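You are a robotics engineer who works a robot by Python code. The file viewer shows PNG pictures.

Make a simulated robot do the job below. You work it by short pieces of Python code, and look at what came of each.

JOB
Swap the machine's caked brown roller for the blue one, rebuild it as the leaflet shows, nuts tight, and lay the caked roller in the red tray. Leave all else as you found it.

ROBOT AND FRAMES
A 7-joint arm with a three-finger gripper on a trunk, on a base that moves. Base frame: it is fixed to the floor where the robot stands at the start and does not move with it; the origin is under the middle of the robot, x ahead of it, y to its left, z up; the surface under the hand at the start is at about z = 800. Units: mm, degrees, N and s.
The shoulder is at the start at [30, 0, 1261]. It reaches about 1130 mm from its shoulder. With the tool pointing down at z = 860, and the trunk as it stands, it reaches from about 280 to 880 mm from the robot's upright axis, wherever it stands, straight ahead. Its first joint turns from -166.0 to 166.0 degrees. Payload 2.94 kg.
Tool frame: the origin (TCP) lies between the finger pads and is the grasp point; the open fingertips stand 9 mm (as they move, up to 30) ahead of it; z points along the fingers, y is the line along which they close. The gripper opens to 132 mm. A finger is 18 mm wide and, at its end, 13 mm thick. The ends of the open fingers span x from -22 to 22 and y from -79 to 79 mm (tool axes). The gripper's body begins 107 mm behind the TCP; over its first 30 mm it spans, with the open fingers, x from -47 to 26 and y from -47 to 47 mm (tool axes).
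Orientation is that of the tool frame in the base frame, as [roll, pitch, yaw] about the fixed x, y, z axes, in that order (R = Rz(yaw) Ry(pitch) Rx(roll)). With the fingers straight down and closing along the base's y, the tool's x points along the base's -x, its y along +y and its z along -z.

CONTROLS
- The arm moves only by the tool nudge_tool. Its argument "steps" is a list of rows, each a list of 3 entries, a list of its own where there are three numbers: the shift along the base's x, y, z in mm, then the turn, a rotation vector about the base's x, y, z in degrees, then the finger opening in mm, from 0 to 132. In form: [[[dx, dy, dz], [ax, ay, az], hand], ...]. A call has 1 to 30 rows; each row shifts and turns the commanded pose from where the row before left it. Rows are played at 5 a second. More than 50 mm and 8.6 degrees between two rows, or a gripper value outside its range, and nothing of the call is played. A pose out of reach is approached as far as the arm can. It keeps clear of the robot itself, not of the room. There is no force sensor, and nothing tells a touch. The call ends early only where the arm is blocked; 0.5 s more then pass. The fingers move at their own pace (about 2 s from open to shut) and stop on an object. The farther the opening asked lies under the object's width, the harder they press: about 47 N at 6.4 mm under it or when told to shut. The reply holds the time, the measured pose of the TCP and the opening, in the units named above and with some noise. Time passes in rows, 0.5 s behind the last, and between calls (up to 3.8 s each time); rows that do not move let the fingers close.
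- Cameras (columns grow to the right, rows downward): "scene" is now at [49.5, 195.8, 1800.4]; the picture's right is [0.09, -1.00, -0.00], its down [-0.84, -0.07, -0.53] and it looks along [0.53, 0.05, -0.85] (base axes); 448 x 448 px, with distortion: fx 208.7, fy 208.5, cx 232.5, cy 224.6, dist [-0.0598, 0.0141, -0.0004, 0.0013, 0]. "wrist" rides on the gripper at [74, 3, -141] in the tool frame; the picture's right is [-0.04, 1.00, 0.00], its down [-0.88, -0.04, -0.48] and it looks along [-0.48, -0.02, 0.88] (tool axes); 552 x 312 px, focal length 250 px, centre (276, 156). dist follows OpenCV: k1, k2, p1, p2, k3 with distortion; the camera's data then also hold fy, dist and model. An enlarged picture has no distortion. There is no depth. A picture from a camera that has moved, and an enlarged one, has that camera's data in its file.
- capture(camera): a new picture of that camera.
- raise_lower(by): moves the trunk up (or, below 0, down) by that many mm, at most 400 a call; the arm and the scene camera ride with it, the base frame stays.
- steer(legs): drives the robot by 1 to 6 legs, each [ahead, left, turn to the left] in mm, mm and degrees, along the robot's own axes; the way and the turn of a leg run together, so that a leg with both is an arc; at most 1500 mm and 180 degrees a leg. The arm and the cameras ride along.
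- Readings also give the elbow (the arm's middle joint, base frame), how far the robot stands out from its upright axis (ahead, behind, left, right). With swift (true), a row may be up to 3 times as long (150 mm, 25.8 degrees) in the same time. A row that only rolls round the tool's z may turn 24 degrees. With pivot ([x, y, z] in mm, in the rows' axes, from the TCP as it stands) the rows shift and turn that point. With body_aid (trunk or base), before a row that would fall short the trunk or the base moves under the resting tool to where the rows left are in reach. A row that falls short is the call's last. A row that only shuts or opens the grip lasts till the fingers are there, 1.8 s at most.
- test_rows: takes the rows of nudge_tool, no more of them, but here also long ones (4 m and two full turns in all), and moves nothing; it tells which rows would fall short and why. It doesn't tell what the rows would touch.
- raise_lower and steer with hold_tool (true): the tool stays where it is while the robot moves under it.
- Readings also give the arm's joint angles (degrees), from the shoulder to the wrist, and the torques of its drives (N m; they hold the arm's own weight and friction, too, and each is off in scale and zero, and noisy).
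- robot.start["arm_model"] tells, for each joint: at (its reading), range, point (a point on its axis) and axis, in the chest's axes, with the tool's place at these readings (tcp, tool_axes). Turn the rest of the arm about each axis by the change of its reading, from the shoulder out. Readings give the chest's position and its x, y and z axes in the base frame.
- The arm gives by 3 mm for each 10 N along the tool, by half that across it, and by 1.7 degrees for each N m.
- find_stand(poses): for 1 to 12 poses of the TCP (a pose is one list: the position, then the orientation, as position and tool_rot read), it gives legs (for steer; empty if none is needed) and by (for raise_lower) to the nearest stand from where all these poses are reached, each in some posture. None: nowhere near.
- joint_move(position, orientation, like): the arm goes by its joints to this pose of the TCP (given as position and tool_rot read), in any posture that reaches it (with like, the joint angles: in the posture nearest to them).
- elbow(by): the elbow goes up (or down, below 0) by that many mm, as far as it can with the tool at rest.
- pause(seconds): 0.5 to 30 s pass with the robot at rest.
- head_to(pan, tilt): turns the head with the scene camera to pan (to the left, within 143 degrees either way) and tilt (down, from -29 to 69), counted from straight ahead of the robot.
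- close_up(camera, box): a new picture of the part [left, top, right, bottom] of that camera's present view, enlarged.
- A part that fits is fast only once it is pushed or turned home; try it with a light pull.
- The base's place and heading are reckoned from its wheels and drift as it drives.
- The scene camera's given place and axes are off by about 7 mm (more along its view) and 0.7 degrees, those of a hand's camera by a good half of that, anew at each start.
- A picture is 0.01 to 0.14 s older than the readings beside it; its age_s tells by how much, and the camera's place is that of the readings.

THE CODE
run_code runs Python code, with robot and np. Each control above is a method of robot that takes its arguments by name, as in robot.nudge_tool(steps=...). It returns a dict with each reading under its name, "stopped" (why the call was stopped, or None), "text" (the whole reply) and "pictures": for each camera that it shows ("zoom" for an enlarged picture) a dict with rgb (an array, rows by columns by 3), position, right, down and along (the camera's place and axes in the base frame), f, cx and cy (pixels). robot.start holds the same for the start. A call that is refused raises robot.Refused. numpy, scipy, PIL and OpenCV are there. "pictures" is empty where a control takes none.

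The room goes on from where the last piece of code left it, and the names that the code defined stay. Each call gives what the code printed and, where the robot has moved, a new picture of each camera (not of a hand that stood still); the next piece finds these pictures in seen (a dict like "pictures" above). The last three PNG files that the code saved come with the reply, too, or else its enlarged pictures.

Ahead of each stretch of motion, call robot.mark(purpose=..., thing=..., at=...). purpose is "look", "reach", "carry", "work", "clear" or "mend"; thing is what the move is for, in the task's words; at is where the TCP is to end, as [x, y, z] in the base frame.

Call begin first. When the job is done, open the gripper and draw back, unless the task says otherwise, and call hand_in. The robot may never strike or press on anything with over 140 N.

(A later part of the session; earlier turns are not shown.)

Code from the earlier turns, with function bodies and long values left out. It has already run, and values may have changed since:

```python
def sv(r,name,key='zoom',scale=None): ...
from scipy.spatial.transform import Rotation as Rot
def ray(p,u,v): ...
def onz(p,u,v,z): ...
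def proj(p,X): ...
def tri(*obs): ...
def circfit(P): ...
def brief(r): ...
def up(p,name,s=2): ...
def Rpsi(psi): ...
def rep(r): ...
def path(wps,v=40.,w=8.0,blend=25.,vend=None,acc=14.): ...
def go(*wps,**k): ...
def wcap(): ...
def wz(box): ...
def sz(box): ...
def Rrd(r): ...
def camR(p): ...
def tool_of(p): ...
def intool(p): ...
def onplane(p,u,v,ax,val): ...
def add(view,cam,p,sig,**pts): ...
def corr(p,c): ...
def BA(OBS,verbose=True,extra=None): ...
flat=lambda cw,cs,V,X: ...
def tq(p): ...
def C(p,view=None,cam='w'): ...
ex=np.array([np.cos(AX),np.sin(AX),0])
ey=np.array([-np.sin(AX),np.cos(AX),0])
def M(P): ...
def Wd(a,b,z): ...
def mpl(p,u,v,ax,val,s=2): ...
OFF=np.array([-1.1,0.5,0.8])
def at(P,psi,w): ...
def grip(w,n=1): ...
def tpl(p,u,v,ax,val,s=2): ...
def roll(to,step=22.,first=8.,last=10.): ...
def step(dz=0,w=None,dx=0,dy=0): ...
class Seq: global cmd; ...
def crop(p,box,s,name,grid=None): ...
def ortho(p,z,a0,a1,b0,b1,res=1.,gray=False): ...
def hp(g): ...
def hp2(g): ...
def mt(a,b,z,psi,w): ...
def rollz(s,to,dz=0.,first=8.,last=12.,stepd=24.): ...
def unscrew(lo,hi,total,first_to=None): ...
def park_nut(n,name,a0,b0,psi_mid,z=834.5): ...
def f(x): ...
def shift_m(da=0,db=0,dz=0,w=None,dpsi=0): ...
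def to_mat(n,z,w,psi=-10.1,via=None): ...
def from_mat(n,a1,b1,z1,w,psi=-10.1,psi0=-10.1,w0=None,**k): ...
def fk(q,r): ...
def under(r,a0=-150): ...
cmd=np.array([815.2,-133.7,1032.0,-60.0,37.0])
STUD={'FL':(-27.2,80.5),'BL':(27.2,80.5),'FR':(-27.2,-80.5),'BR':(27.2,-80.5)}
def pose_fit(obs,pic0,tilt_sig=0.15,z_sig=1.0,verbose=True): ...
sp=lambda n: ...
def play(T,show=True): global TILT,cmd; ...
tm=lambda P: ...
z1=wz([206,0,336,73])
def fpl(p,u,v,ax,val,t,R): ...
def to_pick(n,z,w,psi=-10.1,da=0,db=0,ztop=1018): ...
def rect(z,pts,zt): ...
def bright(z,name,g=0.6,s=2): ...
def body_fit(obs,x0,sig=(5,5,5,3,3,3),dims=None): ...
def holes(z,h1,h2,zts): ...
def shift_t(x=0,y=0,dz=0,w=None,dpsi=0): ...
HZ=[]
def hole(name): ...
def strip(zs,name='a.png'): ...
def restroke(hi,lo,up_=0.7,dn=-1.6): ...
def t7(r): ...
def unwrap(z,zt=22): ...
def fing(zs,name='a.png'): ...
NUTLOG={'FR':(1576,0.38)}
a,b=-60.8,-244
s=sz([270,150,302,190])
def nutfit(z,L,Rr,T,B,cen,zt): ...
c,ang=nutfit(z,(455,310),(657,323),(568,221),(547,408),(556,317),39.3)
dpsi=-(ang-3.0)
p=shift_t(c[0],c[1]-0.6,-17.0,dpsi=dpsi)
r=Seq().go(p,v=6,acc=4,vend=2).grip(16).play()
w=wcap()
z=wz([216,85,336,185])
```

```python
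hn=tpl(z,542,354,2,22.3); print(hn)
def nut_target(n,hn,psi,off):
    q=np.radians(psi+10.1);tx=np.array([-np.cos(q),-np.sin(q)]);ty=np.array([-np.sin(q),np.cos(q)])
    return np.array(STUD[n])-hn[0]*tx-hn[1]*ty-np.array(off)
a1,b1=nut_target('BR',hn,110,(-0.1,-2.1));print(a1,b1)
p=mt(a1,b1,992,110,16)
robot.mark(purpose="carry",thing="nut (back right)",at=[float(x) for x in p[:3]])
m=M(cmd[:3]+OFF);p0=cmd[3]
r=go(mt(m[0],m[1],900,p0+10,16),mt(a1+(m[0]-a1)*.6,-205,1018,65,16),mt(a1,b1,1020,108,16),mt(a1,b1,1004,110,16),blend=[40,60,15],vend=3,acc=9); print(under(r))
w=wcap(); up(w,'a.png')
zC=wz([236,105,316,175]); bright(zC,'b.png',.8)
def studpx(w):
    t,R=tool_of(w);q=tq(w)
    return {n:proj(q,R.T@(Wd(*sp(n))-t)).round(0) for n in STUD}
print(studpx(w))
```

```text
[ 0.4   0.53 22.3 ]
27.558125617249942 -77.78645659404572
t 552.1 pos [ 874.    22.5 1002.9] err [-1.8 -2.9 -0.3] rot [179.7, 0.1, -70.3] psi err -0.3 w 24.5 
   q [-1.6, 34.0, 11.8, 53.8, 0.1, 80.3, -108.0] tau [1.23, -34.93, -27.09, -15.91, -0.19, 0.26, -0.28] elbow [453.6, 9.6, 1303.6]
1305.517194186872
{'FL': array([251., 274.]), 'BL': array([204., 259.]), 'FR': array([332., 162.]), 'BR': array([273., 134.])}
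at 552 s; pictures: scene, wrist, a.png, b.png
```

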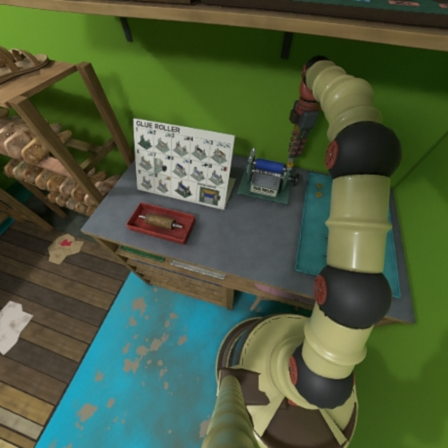

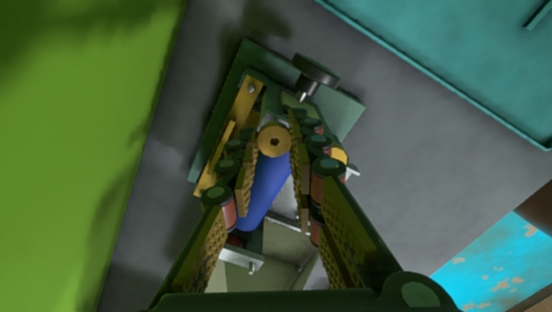

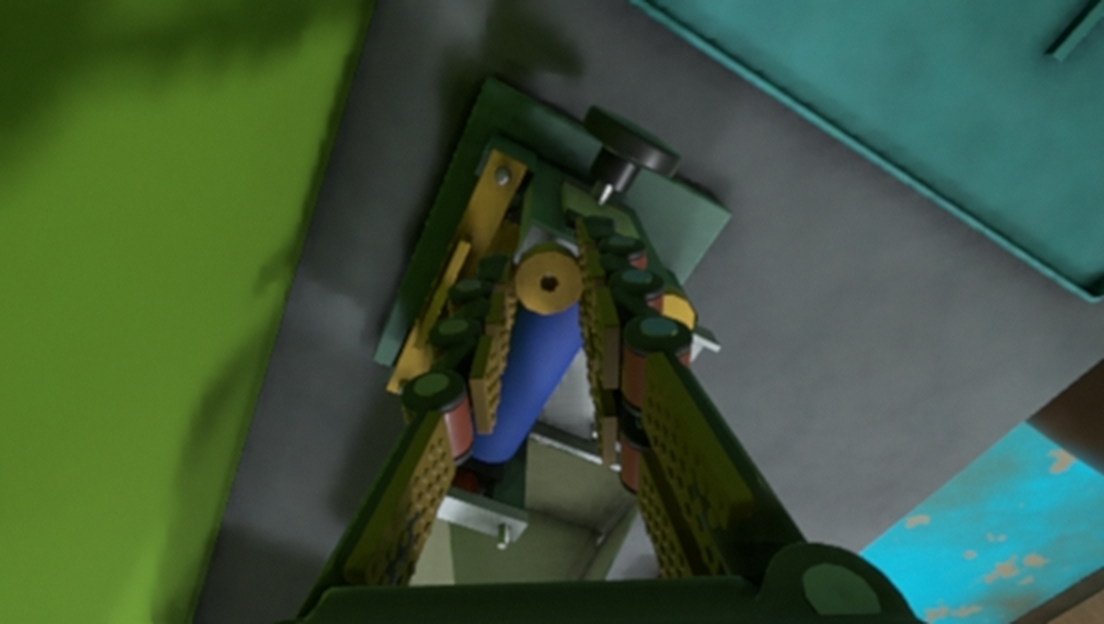

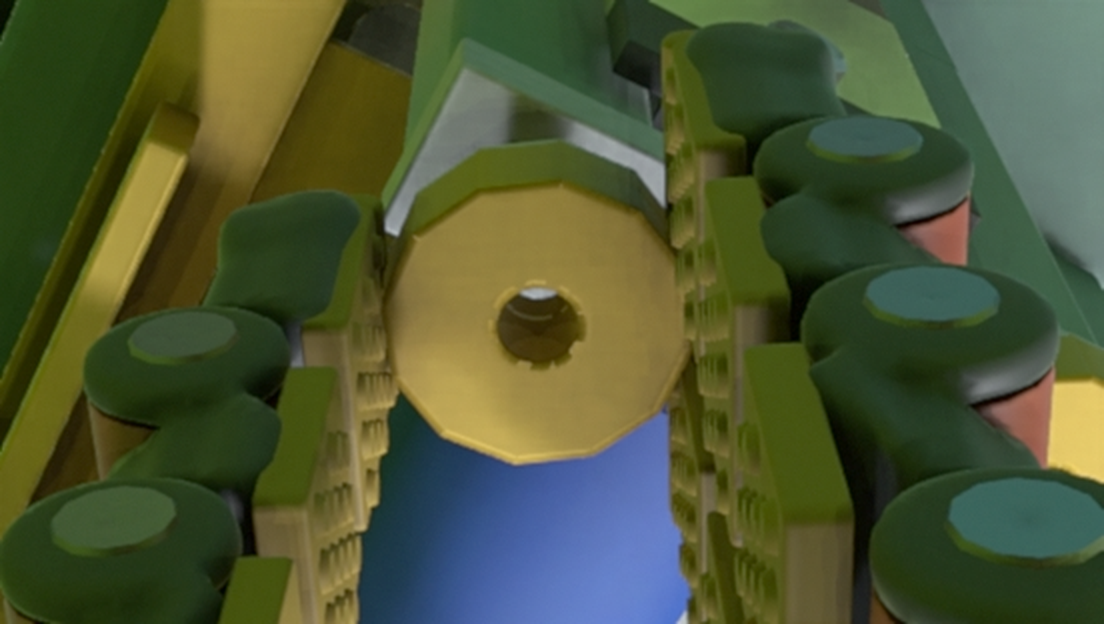

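```python
def mray(p,u,v,t,e):
    R=Rot.from_euler('xyz',e,degrees=True).as_matrix();o,d=ray(tq(p),(u+.5)/2-.5,(v+.5)/2-.5);return np.array(t)+R@o,R@d
def mtri(rays):
    A=np.zeros((3,3));b=np.zeros(3)
    for o,d in rays:
        d=d/np.linalg.norm(d);Q=np.eye(3)-np.outer(d,d);A+=Q;b+=Q@o
    X=np.linalg.solve(A,b);return X,[np.linalg.norm(np.cross(X-o,d/np.linalg.norm(d))).round(2) for o,d in rays]
gB=wz([420,60,552,185]);gL=wz([0,70,132,195])
PL,e=mtri([mray(z1,1013,117,(0.74,0.61,1006.79),(179.78,0.5,90.1)),mray(gB,403,405,(-1.03,-81.02,998.56),(179.92,0.35,-179.55)),mray(gB,450,431,(0.27,-81.93,980.25),(179.84,0.02,179.7))]);print(PL,e)
PR,e=mtri([mray(gL,703,404,(-1.59,82.96,1000.08),(179.79,0.27,-179.63)),mray(w,403,197,(-25.74,-81.08,1002.73),(179.59,0,-85.16)),mray(gL,680,447,(-1.3,79.68,980.44),(179.9,0.23,179.96))]);print(PR,e)
zA=wz([215,65,305,115]); bright(zA,'a.png',.7)
zB=wz([205,240,290,288]); bright(zB,'b.png',.7)
```

```text
[ 54.2   80.35 873.94] [np.float64(0.01), np.float64(0.27), np.float64(0.28)]
[ 53.69 -80.07 873.32] [np.float64(0.44), np.float64(0.75), np.float64(0.41)]
at 552 s; pictures: a.png, b.png
```

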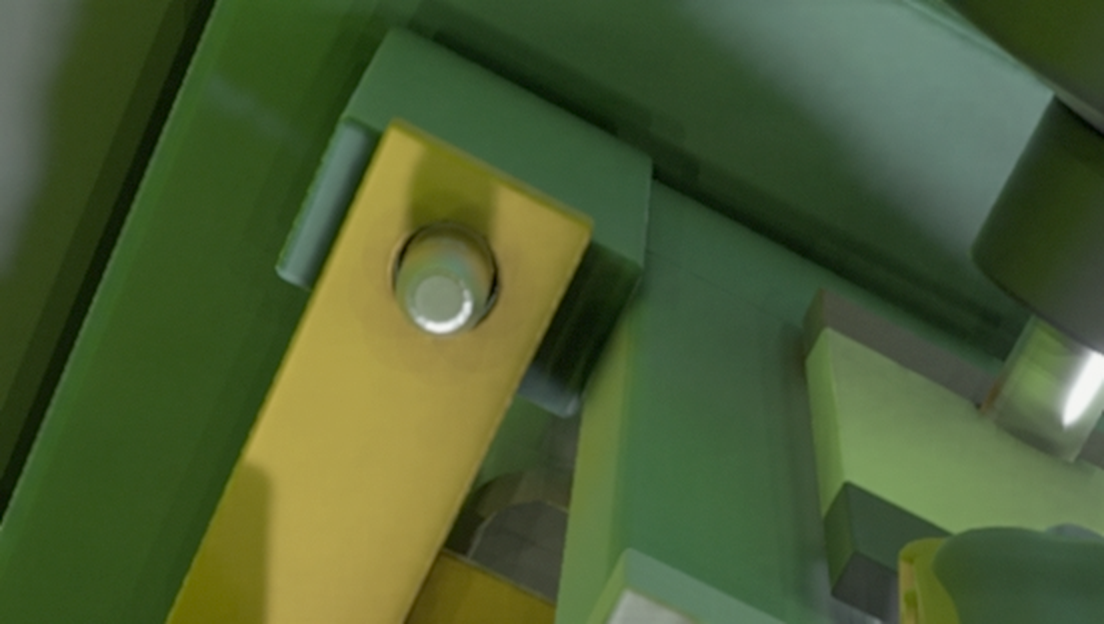

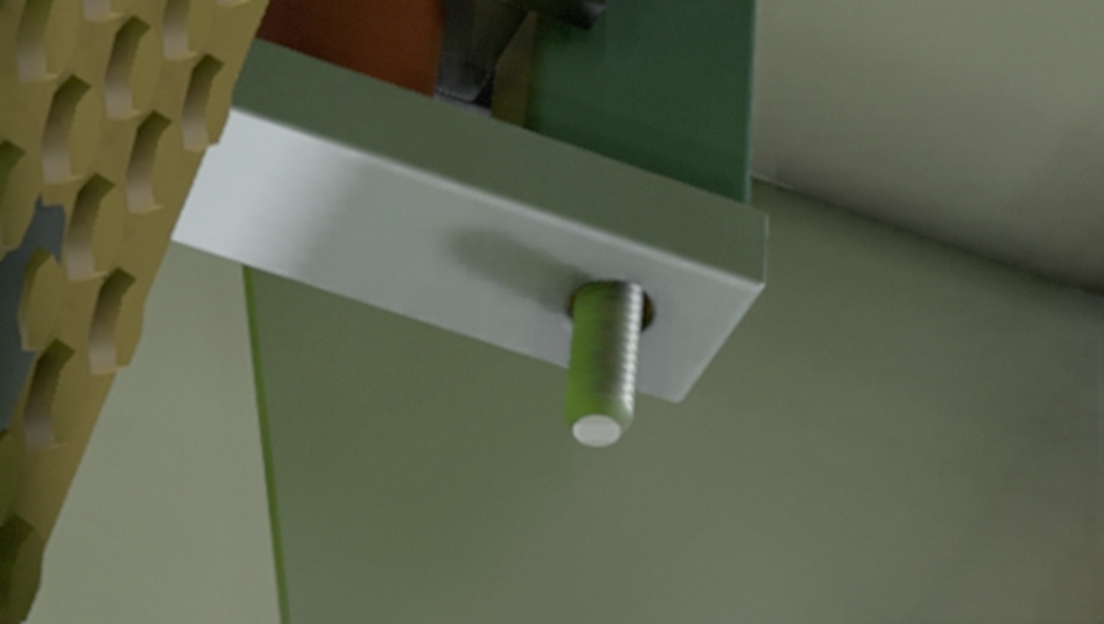

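```python
PINR=(54.0,-80.4,873.7);PINL=(54.1,80.4,873.9)
t,R=pose_fit([(zA,440,297,PINR),(zB,596,431,sp('FL'))],zA)
hn=tpl(zC,540,326,2,22.3);print(hn)
print('nut bottom',t+R@(hn+[0,0,13]),'bar corner',fpl(zC,463,68,2,952,t,R))
# the bar's place as left, from the picture after its release
zz=wz([226,70,326,185]);tt,RR=pose_fit([(zz,526,159,sp('FR')),(zz,542,501,sp('BR'))],zz,verbose=False) if False else (None,None)
print(M(cmd[:3]+OFF))
```

```text
tool [  26.74  -80.03 1001.95] corr [-0.21  0.33  1.09  0.05  0.02 -0.03] res [ 0.  -0.1 -0.   0.2] rot [179.75   0.04 -60.17]
[ 0.5   0.74 22.3 ]
nut bottom [ 26.2  -80.89 966.66] bar corner [ 37.96 -88.87 952.  ]
[  27.56  -77.79 1004.  ]
at 552 s; pictures: 731_zoom.png
```

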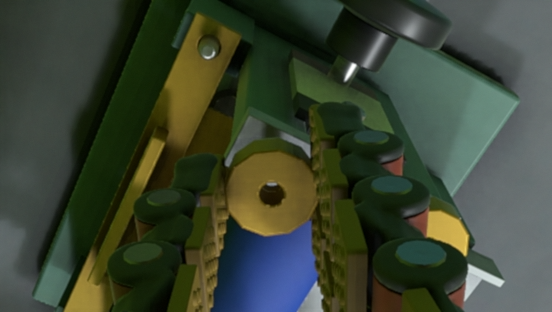

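```python
r=play([shift_m(0.75,0.25,-0.5),shift_m(0.75,0.25,-1.5),shift_m(0.75,0.25,-3),shift_m(0.75,0.25,-4.5),shift_m(0.75,0.25,-6)])
zA=wz([215,65,305,115]); bright(zA,'a.png',.7)
zB=wz([205,245,290,293]); bright(zB,'b.png',.7)
zC=wz([236,105,316,175]); bright(zC,'c.png',.7)
```

```text
t 553.5 pos [875.3  22.2 995.5] err [-1.3 -3.3 -1.7] rot [179.7, 0.1, -70.3] psi err -0.3 w 24.5 
   q [-1.6, 34.2, 12.1, 54.0, 0.1, 79.7, -108.0] tau [1.13, -35.28, -27.08, -15.93, -0.26, 0.22, -0.27] elbow [456.5, 11.2, 1303.6]
at 554 s; pictures: scene, wrist, a.png, b.png, c.png
```

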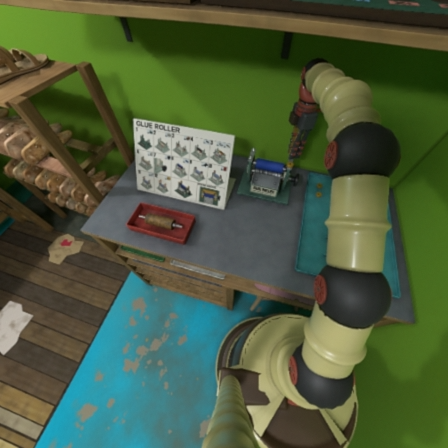

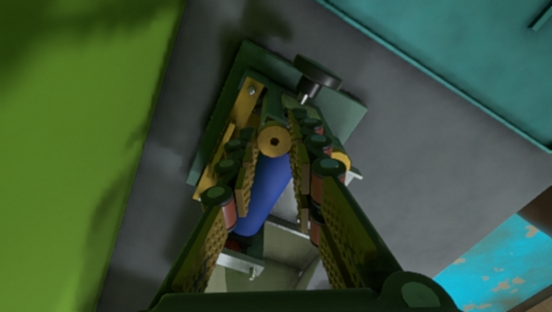

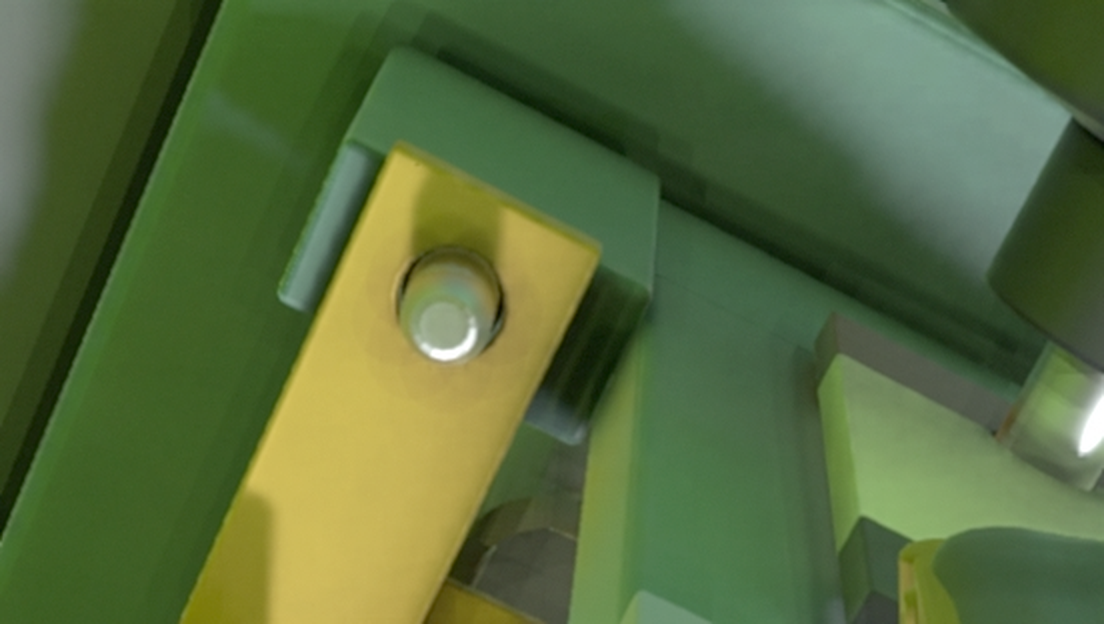

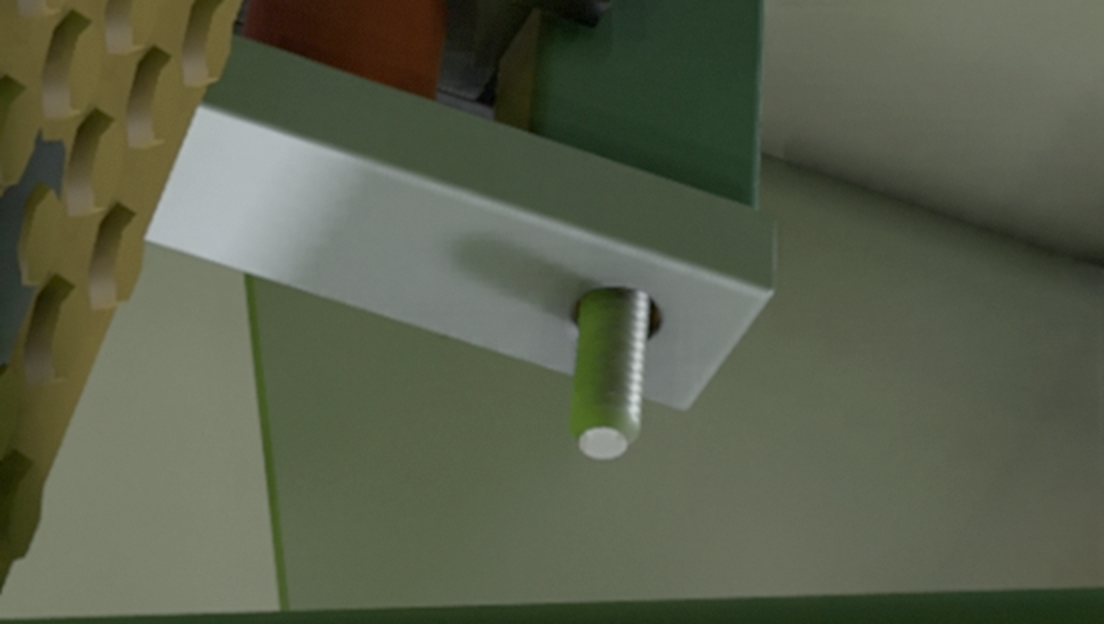

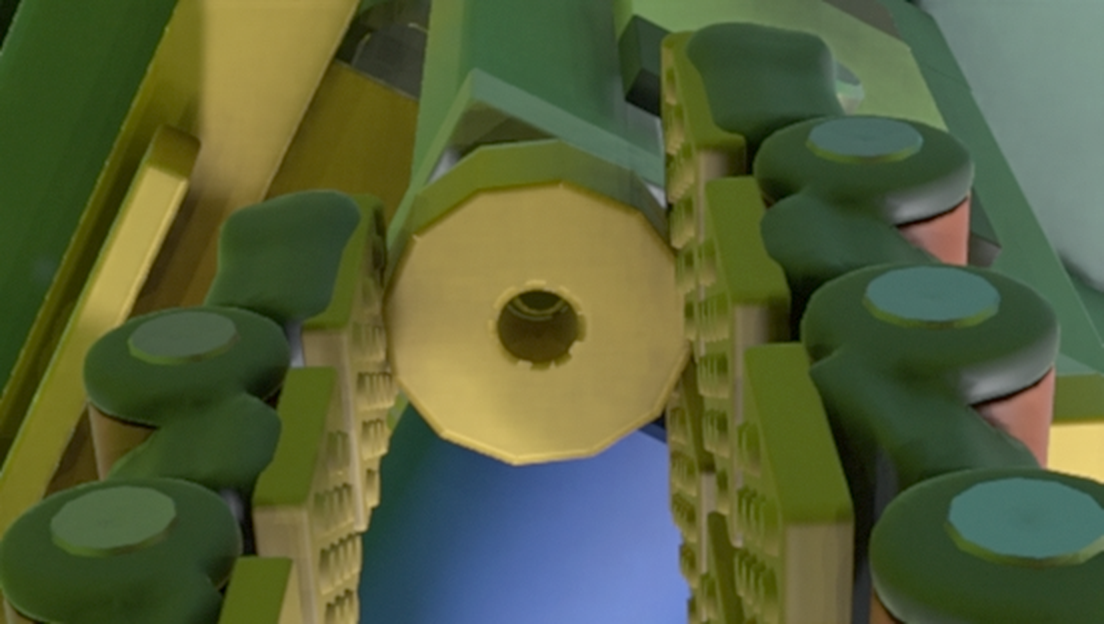

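```python
t,R=pose_fit([(zA,445,324,PINR),(zB,602,443,sp('FL'))],zA)
top=t+R@hn;print('nut top',top)
dz=float(np.clip(968.4-top[2],-6.5,-3));print(dz)
da,db=np.clip((np.array(STUD['BR'])-t[:2])*.6,-.6,.6)
r=go(shift_m(da*.5,db*.5,dz),v=2,acc=2,vend=1.5); HZ=[];hole('0')
robot.mark(purpose="work",thing="nut (back right)",at=[float(x) for x in shift_m(dz=-4)[:3]])
s=Seq().rollz(-165,dz=-0.2,first=6)
for q in s.T: q[:3]+=(da*ex+db*ey)*.5
r=s.play(); hole('1')
r=restroke(165,-165,up_=1.2); hole('2')
strip(HZ)
```

```text
tool [ 28.01 -80.27 995.23] corr [-0.19 -0.1  -0.2  -0.01 -0.    0.02] res [-0.  0.  0. -0.] rot [179.7    0.1  -60.16]
nut top [ 27.5  -81.1  972.93]
-4.5334582072193825
t 554.4 pos [874.9  23.3 992.8] err [-1.4 -2.2  0.1] rot [179.8, 0.0, -70.3] psi err -0.3 w 24.5 
   q [-1.7, 33.8, 12.5, 54.6, 0.1, 79.0, -107.9] tau [0.58, -33.58, -26.76, -15.16, -0.12, 1.17, -0.2] elbow [456.1, 8.9, 1305.4]
t 557.6 pos [874.3  23.5 991.7] err [-1.8 -2.  -0.8] rot [180.0, 0.4, 14.9] psi err -0.1 w 23.9 
   q [-1.7, 34.1, 12.4, 54.4, -0.1, 79.2, 166.9] tau [1.66, -32.61, -26.71, -15.92, -0.56, -0.13, -0.28] elbow [457.9, 8.0, 1303.6]
t 567.0 pos [873.5  23.3 990.9] err [-2.6 -2.2 -1.2] rot [179.9, 0.6, 14.8] psi err -0.2 w 23.9 
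   q [-1.7, 34.1, 12.3, 54.5, -0.2, 79.3, 167.1] tau [1.53, -32.93, -26.79, -16.15, -0.36, -0.25, -0.29] elbow [454.7, 8.4, 1302.4]
at 567 s; pictures: scene, wrist, a.png
```

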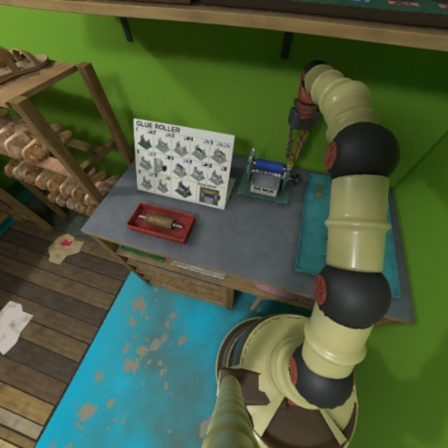

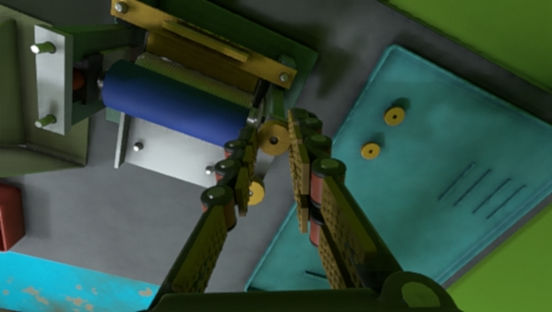

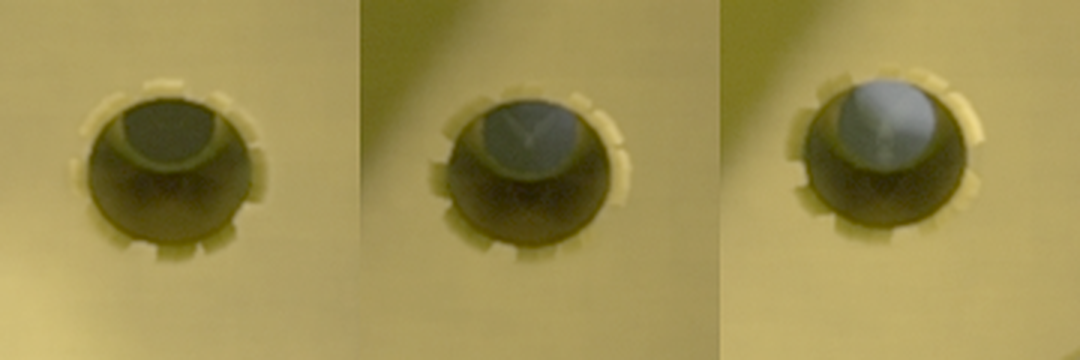

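```python
r=restroke(165,-165,up_=0.2,dn=-1.1); hole('3')
r=restroke(165,-165,up_=0.2,dn=-1.1); hole('4')
Seq().grip(34).rollz(165,dz=0.2).grip(15).play(show=False)
r=Seq().rollz(-95,dz=-0.8).play(); print(t7(r))
for to in (-135,-165):
    if r['joint torques'][6]+0.24>0.42: break
    r=Seq().rollz(to,first=10,last=10,stepd=14).play(show=False); print(to,t7(r))
hole('5'); fing(HZ); strip(HZ[-3:],'b.png')
```

```text
t 576.3 pos [873.8  22.6 990. ] err [-2.3 -2.9 -1.2] rot [179.7, 0.3, 14.7] psi err -0.3 w 23.9 
   q [-1.8, 33.8, 12.5, 55.0, -0.3, 78.6, 167.2] tau [-1.13, -34.69, -26.99, -15.87, 0.29, -0.19, -0.24] elbow [452.9, 8.2, 1303.7]
t 585.9 pos [873.8  22.8 989.3] err [-2.3 -2.7 -1. ] rot [179.8, 0.4, 14.9] psi err -0.1 w 23.9 
   q [-1.7, 33.9, 12.4, 55.0, -0.1, 78.6, 166.9] tau [2.01, -35.58, -27.0, -15.44, -0.6, 0.62, -0.28] elbow [456.3, 8.4, 1300.8]
t 594.2 pos [873.3  21.8 987.5] err [-2.8 -3.7 -2.2] rot [179.8, 0.5, 85.3] psi err 0.3 w 23.9 
   q [-1.8, 33.6, 12.6, 55.4, -0.5, 78.0, 96.9] tau [0.88, -33.18, -26.71, -15.71, -0.03, -0.27, -0.06] elbow [453.1, 7.8, 1306.8]
(-0.06, np.float64(0.3), 23.9)
-135 (-0.03, np.float64(0.0), 23.9)
-165 (0.09, np.float64(0.5), 23.9)
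[0.75 0.55] [0.65 0.6 ] [1.45 0.45] [ 0.7 -0.2] [-0.25  0.55] [-0.85 -0.1 ]
at 596 s; pictures: scene, wrist, a.png, b.png
```

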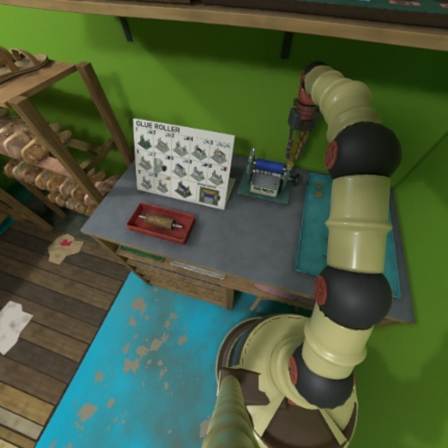

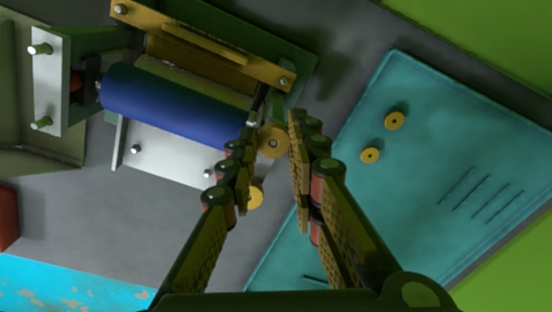

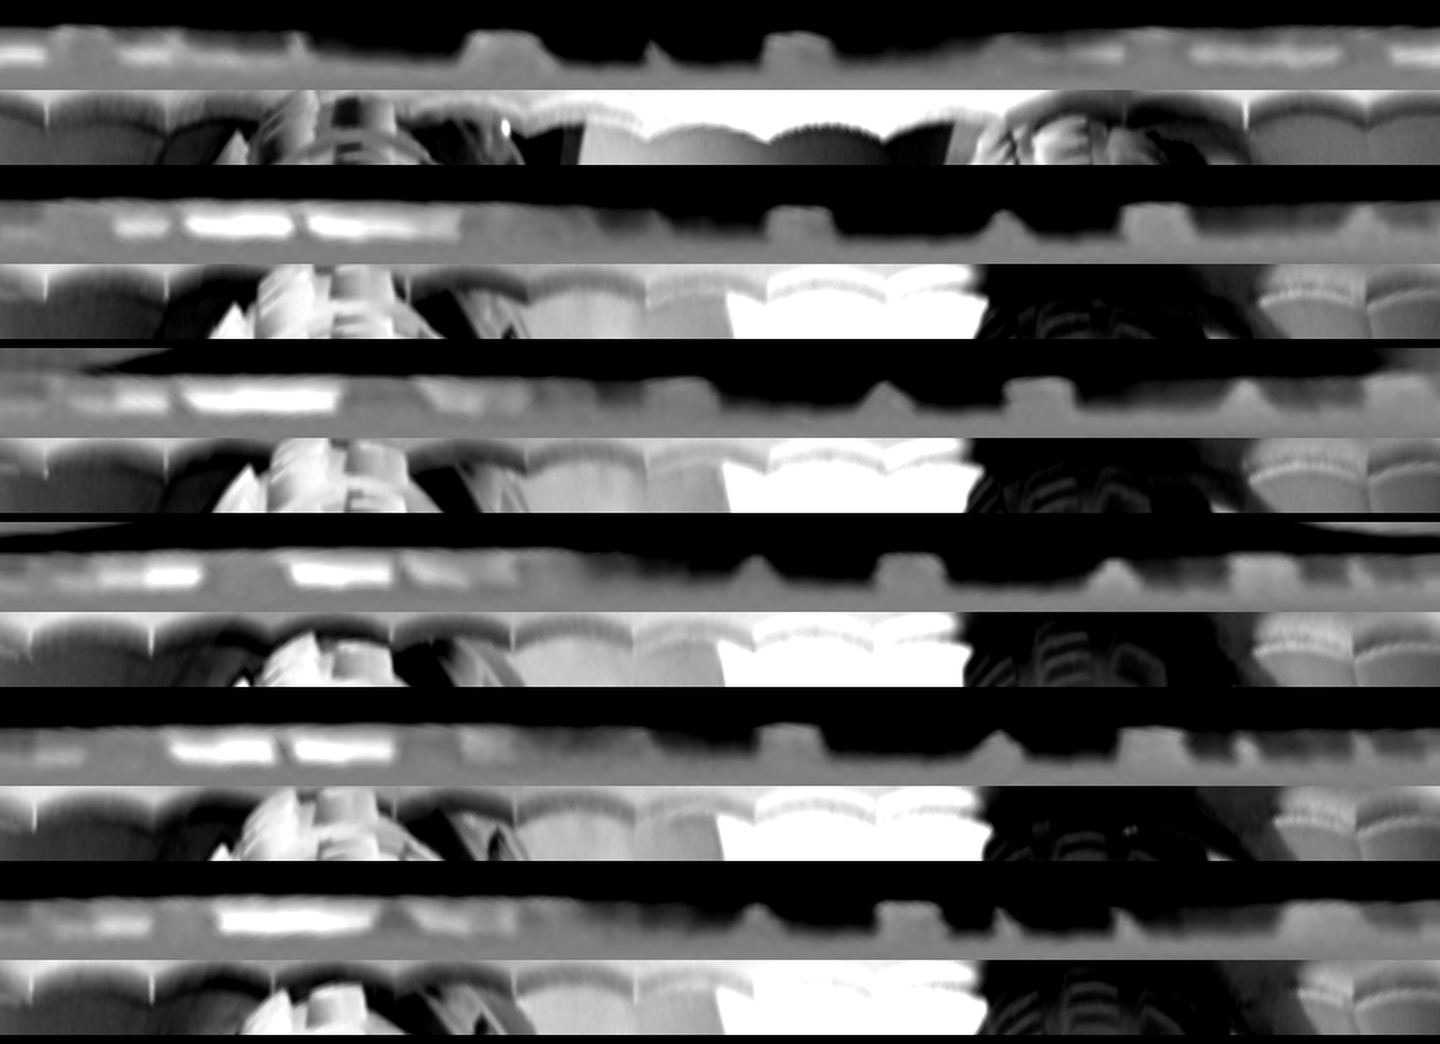

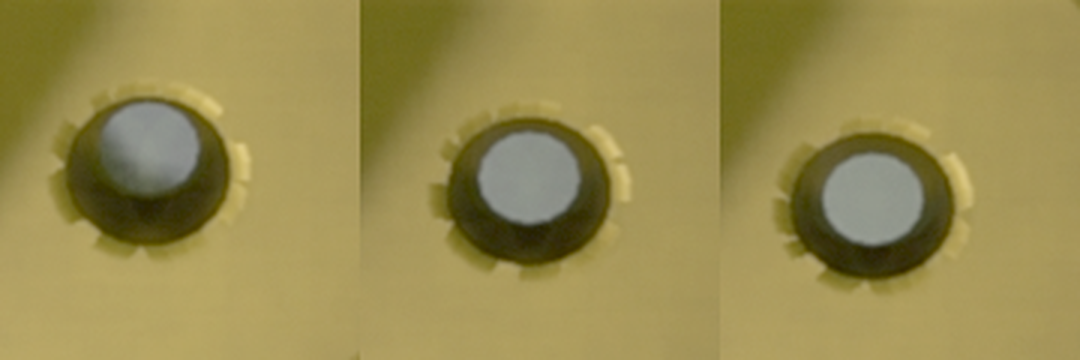

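```python
NUTLOG['BR']=(1562,0.33)
p=shift_m(dz=20,w=36,dpsi=10)
robot.mark(purpose="clear",thing="nut (back right)",at=[float(x) for x in p[:3]])
r=Seq().grip(36).go(p,acc=7,vend=10).play()
a,b=-1.5,-242.5
p=mt(a,b,838,50,36)
robot.mark(purpose="reach",thing="nut (back left)",at=[float(x) for x in p[:3]])
r=go(mt(24,-100,1014,-128,36),mt(8,-205,1005,-50,36),mt(a,b,915,33,36),mt(a,b,855,50,36),blend=[15,70,35],vend=3,acc=9,w=8.3)
w=wcap(); z=wz([216,85,336,185]); bright(z,'a.png',.8); print(M(tool_of(w)[0]))
s=sz([270,150,302,190]); up(s,'b.png',2)
q=tq(w)
for n in ('BL','FL'):
  for psi in (125,140,155):
    R=Rot.from_euler('xyz',[180,0,psi+180+10.1],degrees=True).as_matrix();t=np.array([*STUD[n],1002])
    print(n,psi,{k:proj(q,R.T@(np.array(P)-t)).round(0) for k,P in [(k,sp(k)) for k in STUD]+[('pL',PINL),('pR',PINR)]})
```

```text
t 598.2 pos [ 873.7   23.3 1008.1] err [-2.4 -2.2 -1.6] rot [179.6, 0.4, 24.6] psi err -0.4 w 36.0 
   q [-1.8, 34.2, 11.2, 53.6, -0.5, 80.9, 157.3] tau [0.59, -34.9, -27.41, -16.14, -0.37, 0.33, -0.23] elbow [454.1, 6.6, 1305.9]
t 605.0 pos [ 816.  -134.1  855.1] err [-2.3 -2.4  0.9] rot [179.8, 0.1, -130.0] psi err 0.0 w 36.0 
   q [11.5, 28.2, 22.9, 69.0, 0.2, 59.7, -61.5] tau [0.95, -32.79, -26.5, -14.64, -0.29, 0.2, -0.22] elbow [440.0, -62.2, 1298.4]
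[  -3.59 -244.41  853.99]
BL 125 {'FL': array([321., 173.]), 'BL': array([274., 134.]), 'FR': array([510.,  14.]), 'BR': array([468., -62.]), 'pL': array([255.,  84.]), 'pR': array([379., -60.])}
BL 140 {'FL': array([307., 182.]), 'BL': array([274., 134.]), 'FR': array([506.,  81.]), 'BR': array([492.,   5.]), 'pL': array([260.,  79.]), 'pR': array([409., -20.])}
BL 155 {'FL': array([292., 188.]), 'BL': array([274., 134.]), 'FR': array([488., 138.]), 'BR': array([495.,  69.]), 'pL': array([266.,  76.]), 'pR': array([425.,  25.])}
FL 125 {'FL': array([274., 134.]), 'BL': array([217.,  86.]), 'FR': array([468., -62.]), 'BR': array([ 414., -161.]), 'pL': array([213.,  46.]), 'pR': array([ 337., -122.])}
FL 140 {'FL': array([274., 134.]), 'BL': array([231.,  73.]), 'FR': array([492.,   5.]), 'BR': array([474., -96.]), 'pL': array([229.,  31.]), 'pR': array([388., -89.])}
FL 155 {'FL': array([274., 134.]), 'BL': array([249.,  64.]), 'FR': array([495.,  69.]), 'BR': array([505., -22.]), 'pL': array([248.,  20.]), 'pR': array([423., -43.])}
at 605 s; pictures: scene, wrist, a.png, b.png
```

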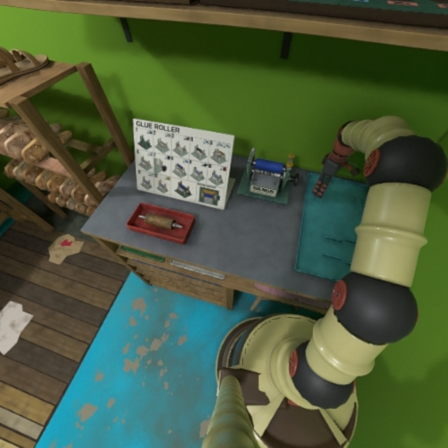

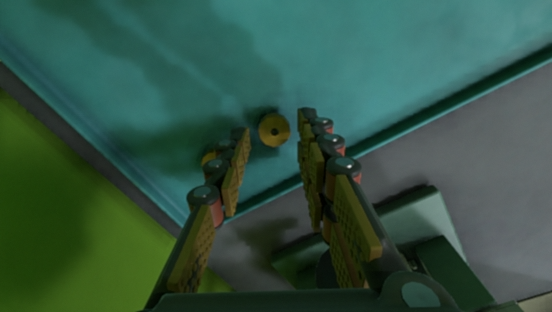

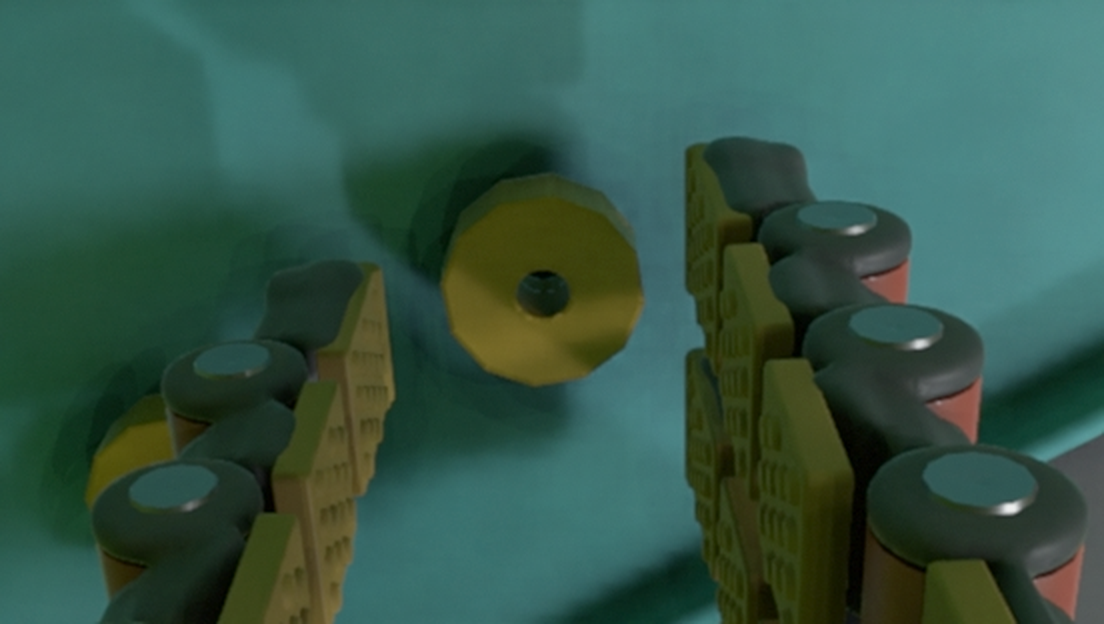

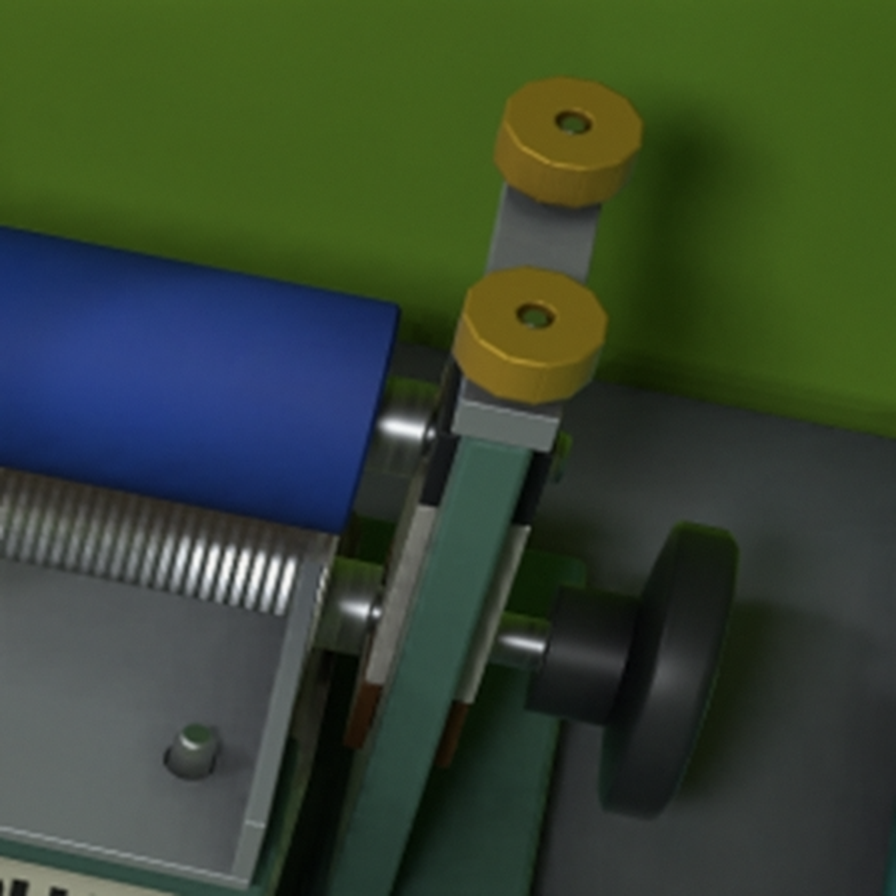

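```python
c,ang=nutfit(z,(442,288),(644,298),(552,196),(535,387),(543,294),40.0)
p=shift_t(c[0],c[1]-0.6,-17.6)
r=Seq().go(p,v=6,acc=4,vend=2).grip(16).play()
w=wcap(); z=wz([216,85,336,185]); bright(z,'a.png',.8); print(M(tool_of(w)[0]),cmd)
```

```text
dia 25.64 26.33 c [ 0.35  0.66 40.  ] ang 6.5
t 607.6 pos [ 816.1 -134.3  835.1] err [-1.9 -2.4 -1.5] rot [-180.0, 0.3, -130.0] psi err 0.0 w 24.1 
   q [11.6, 28.7, 23.8, 69.5, 0.4, 57.4, -61.7] tau [1.0, -33.13, -26.98, -14.91, -0.21, 0.24, -0.25] elbow [446.6, -62.1, 1289.2]
[  -1.91 -246.51  834.91] [ 818.01 -131.89  836.6    50.     16.  ]
at 608 s; pictures: scene, wrist, a.png
```

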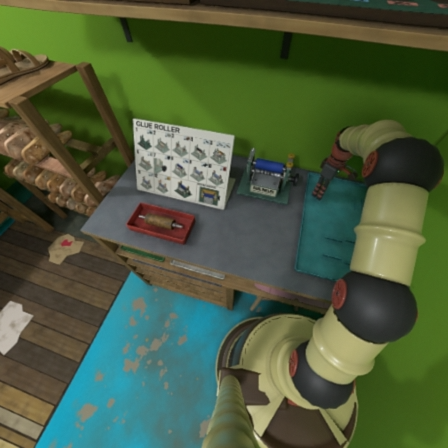

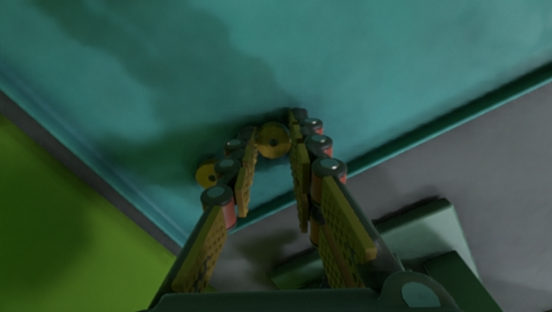

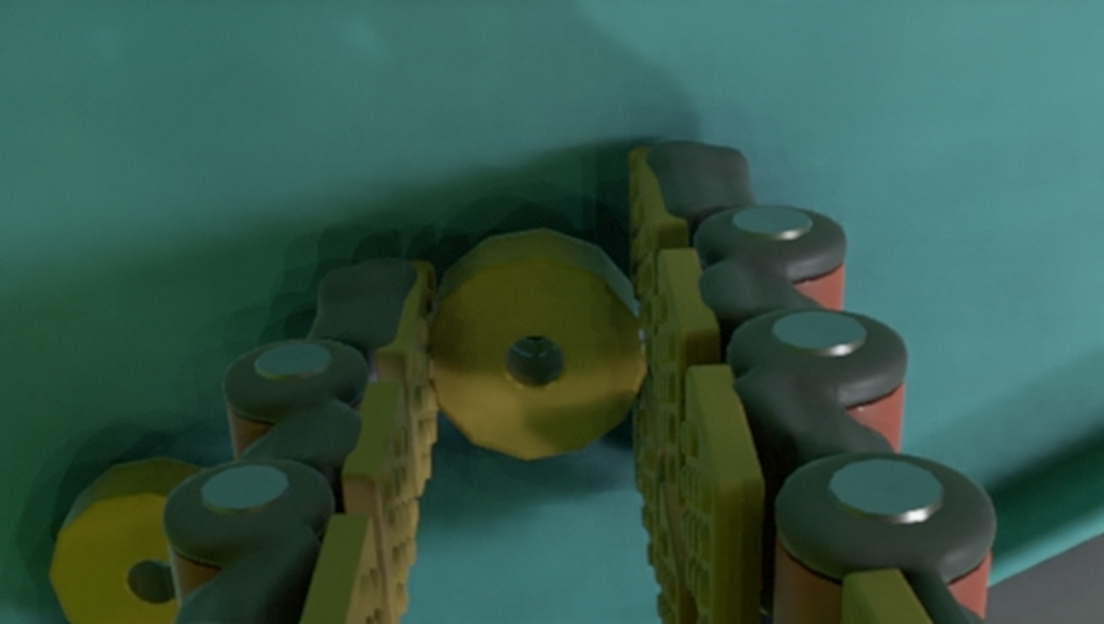

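```python
hn=tpl(z,535,361,2,21.7); print(hn)
a1,b1=nut_target('BL',hn,140,(-0.5,-1.0));print(a1,b1)
p=mt(a1,b1,992,140,16)
robot.mark(purpose="carry",thing="nut (back left)",at=[float(x) for x in p[:3]])
m=M(cmd[:3]+OFF);p0=cmd[3]
r=go(mt(m[0],m[1],900,p0+8,16),mt(a1+(m[0]-a1)*.6,-205,1018,85,16),mt(a1,b1,1020,138,16),mt(a1,b1,1004,140,16),blend=[40,60,15],vend=3,acc=9); print(under(r))
zC=wz([236,105,316,175]); bright(zC,'c.png',.8)
zA=wz([215,55,305,105]); bright(zA,'a.png',.7)
zB=wz([440,0,552,100]); bright(zB,'b.png',.8)
```

```text
[-0.18 -0.31 21.7 ]
27.696727906754166 81.13967782245855
t 612.2 pos [ 899.8  179.3 1003.2] err [-4.  -2.5  0. ] rot [179.8, 0.6, -40.2] psi err -0.2 w 24.1 
   q [-13.0, 45.8, 5.9, 41.0, 0.3, 87.4, -126.7] tau [0.73, -37.66, -28.42, -16.34, -0.33, 0.32, -0.18] elbow [491.6, 82.3, 1255.5]
1283.9932973305424
at 612 s; pictures: scene, wrist, c.png, a.png, b.png
```

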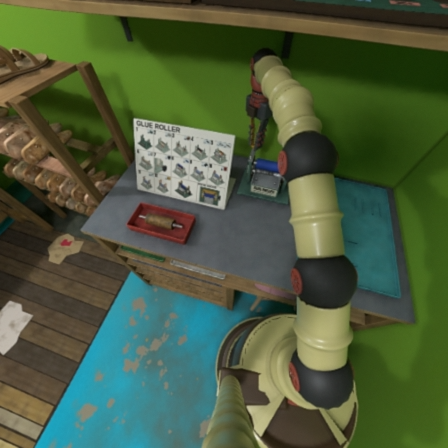

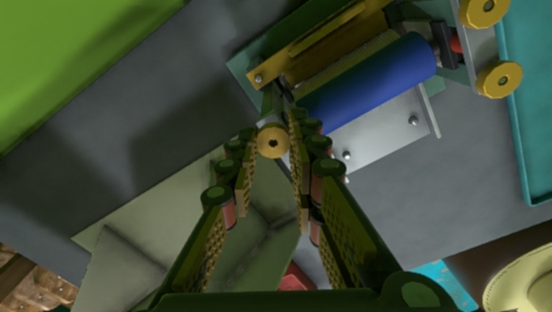

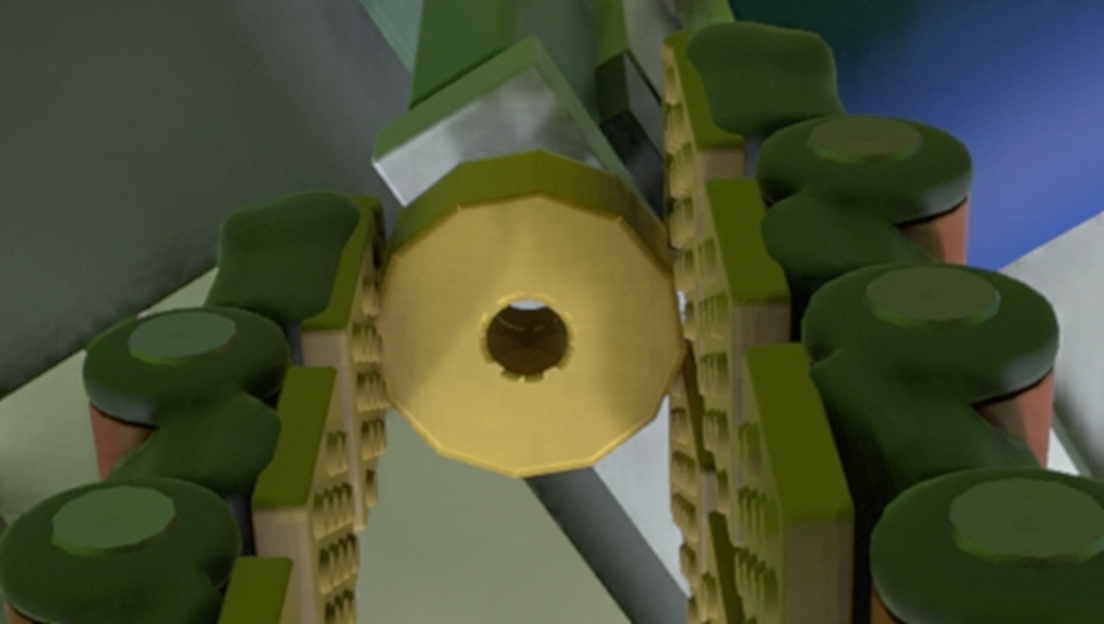

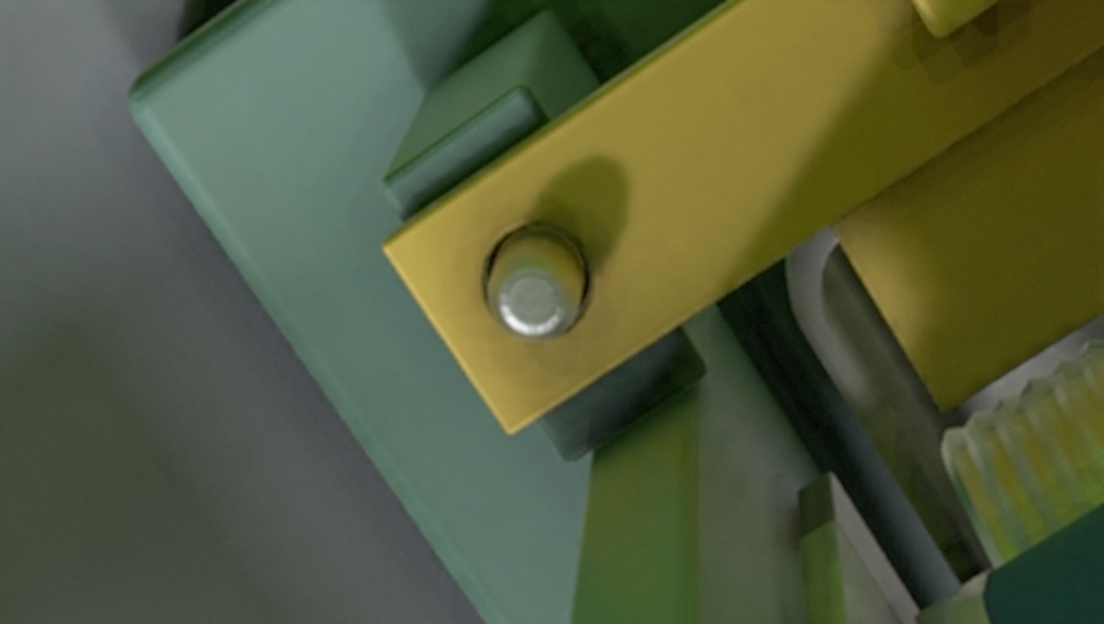

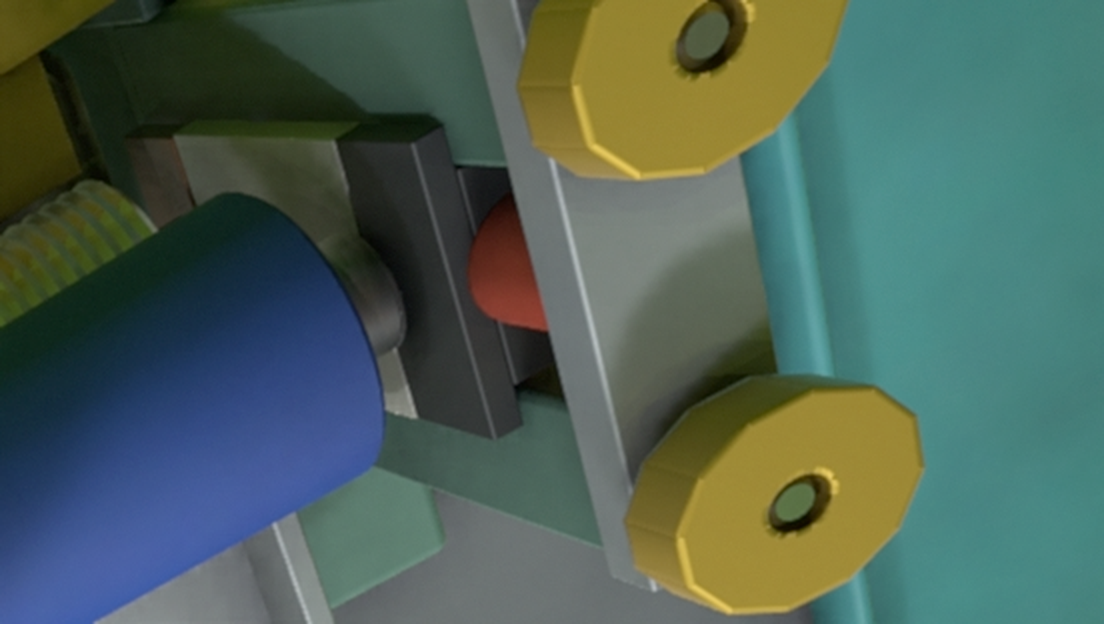

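```python
t,R=pose_fit([(zA,532,296,PINL),(zB,706,35,sp('BR')),(zB,795,503,sp('FR'))],zA)
hn=tpl(zC,526,339,2,21.7);print(hn)
print('nut bottom',t+R@(hn+[0,0,13]),'bar corners',fpl(zC,535,68,2,952,t,R),fpl(zC,373,164,2,952,t,R))
```

```text
tool [  26.72   78.96 1003.28] corr [ 1.74  0.63  0.58  0.02 -0.03  0.09] res [-0.1  0.2  0.5 -0.1 -0.5 -0. ] rot [179.85   0.39 -29.95]
[-0.33 -0.44 21.7 ]
nut bottom [ 26.41  79.54 968.58] bar corners [ 36.79  71.98 952.  ] [ 37.06  89.6  952.  ]
at 612 s; pictures: none, as the robot has not moved
```

```python
r=play([shift_m(0.7,0.6,-1),shift_m(0.7,0.6,-2.5),shift_m(0.7,0.6,-4),shift_m(0.7,0.6,-5.5),shift_m(0.7,0.6,-7.5)])
zC=wz([236,105,316,175]); bright(zC,'c.png',.7)
zA=wz([215,55,305,105]); bright(zA,'a.png',.7)
zB=wz([440,0,552,100]); bright(zB,'b.png',.8)
```

```text
t 613.4 pos [902.  180.  995.4] err [-2.6 -2.3 -0.3] rot [179.7, 0.6, -40.2] psi err -0.2 w 24.1 
   q [-13.0, 45.9, 6.3, 41.3, 0.3, 86.7, -126.7] tau [1.85, -39.19, -28.46, -16.15, -0.4, 0.07, -0.27] elbow [493.5, 80.1, 1254.4]
at 613 s; pictures: scene, wrist, c.png, a.png, b.png
```

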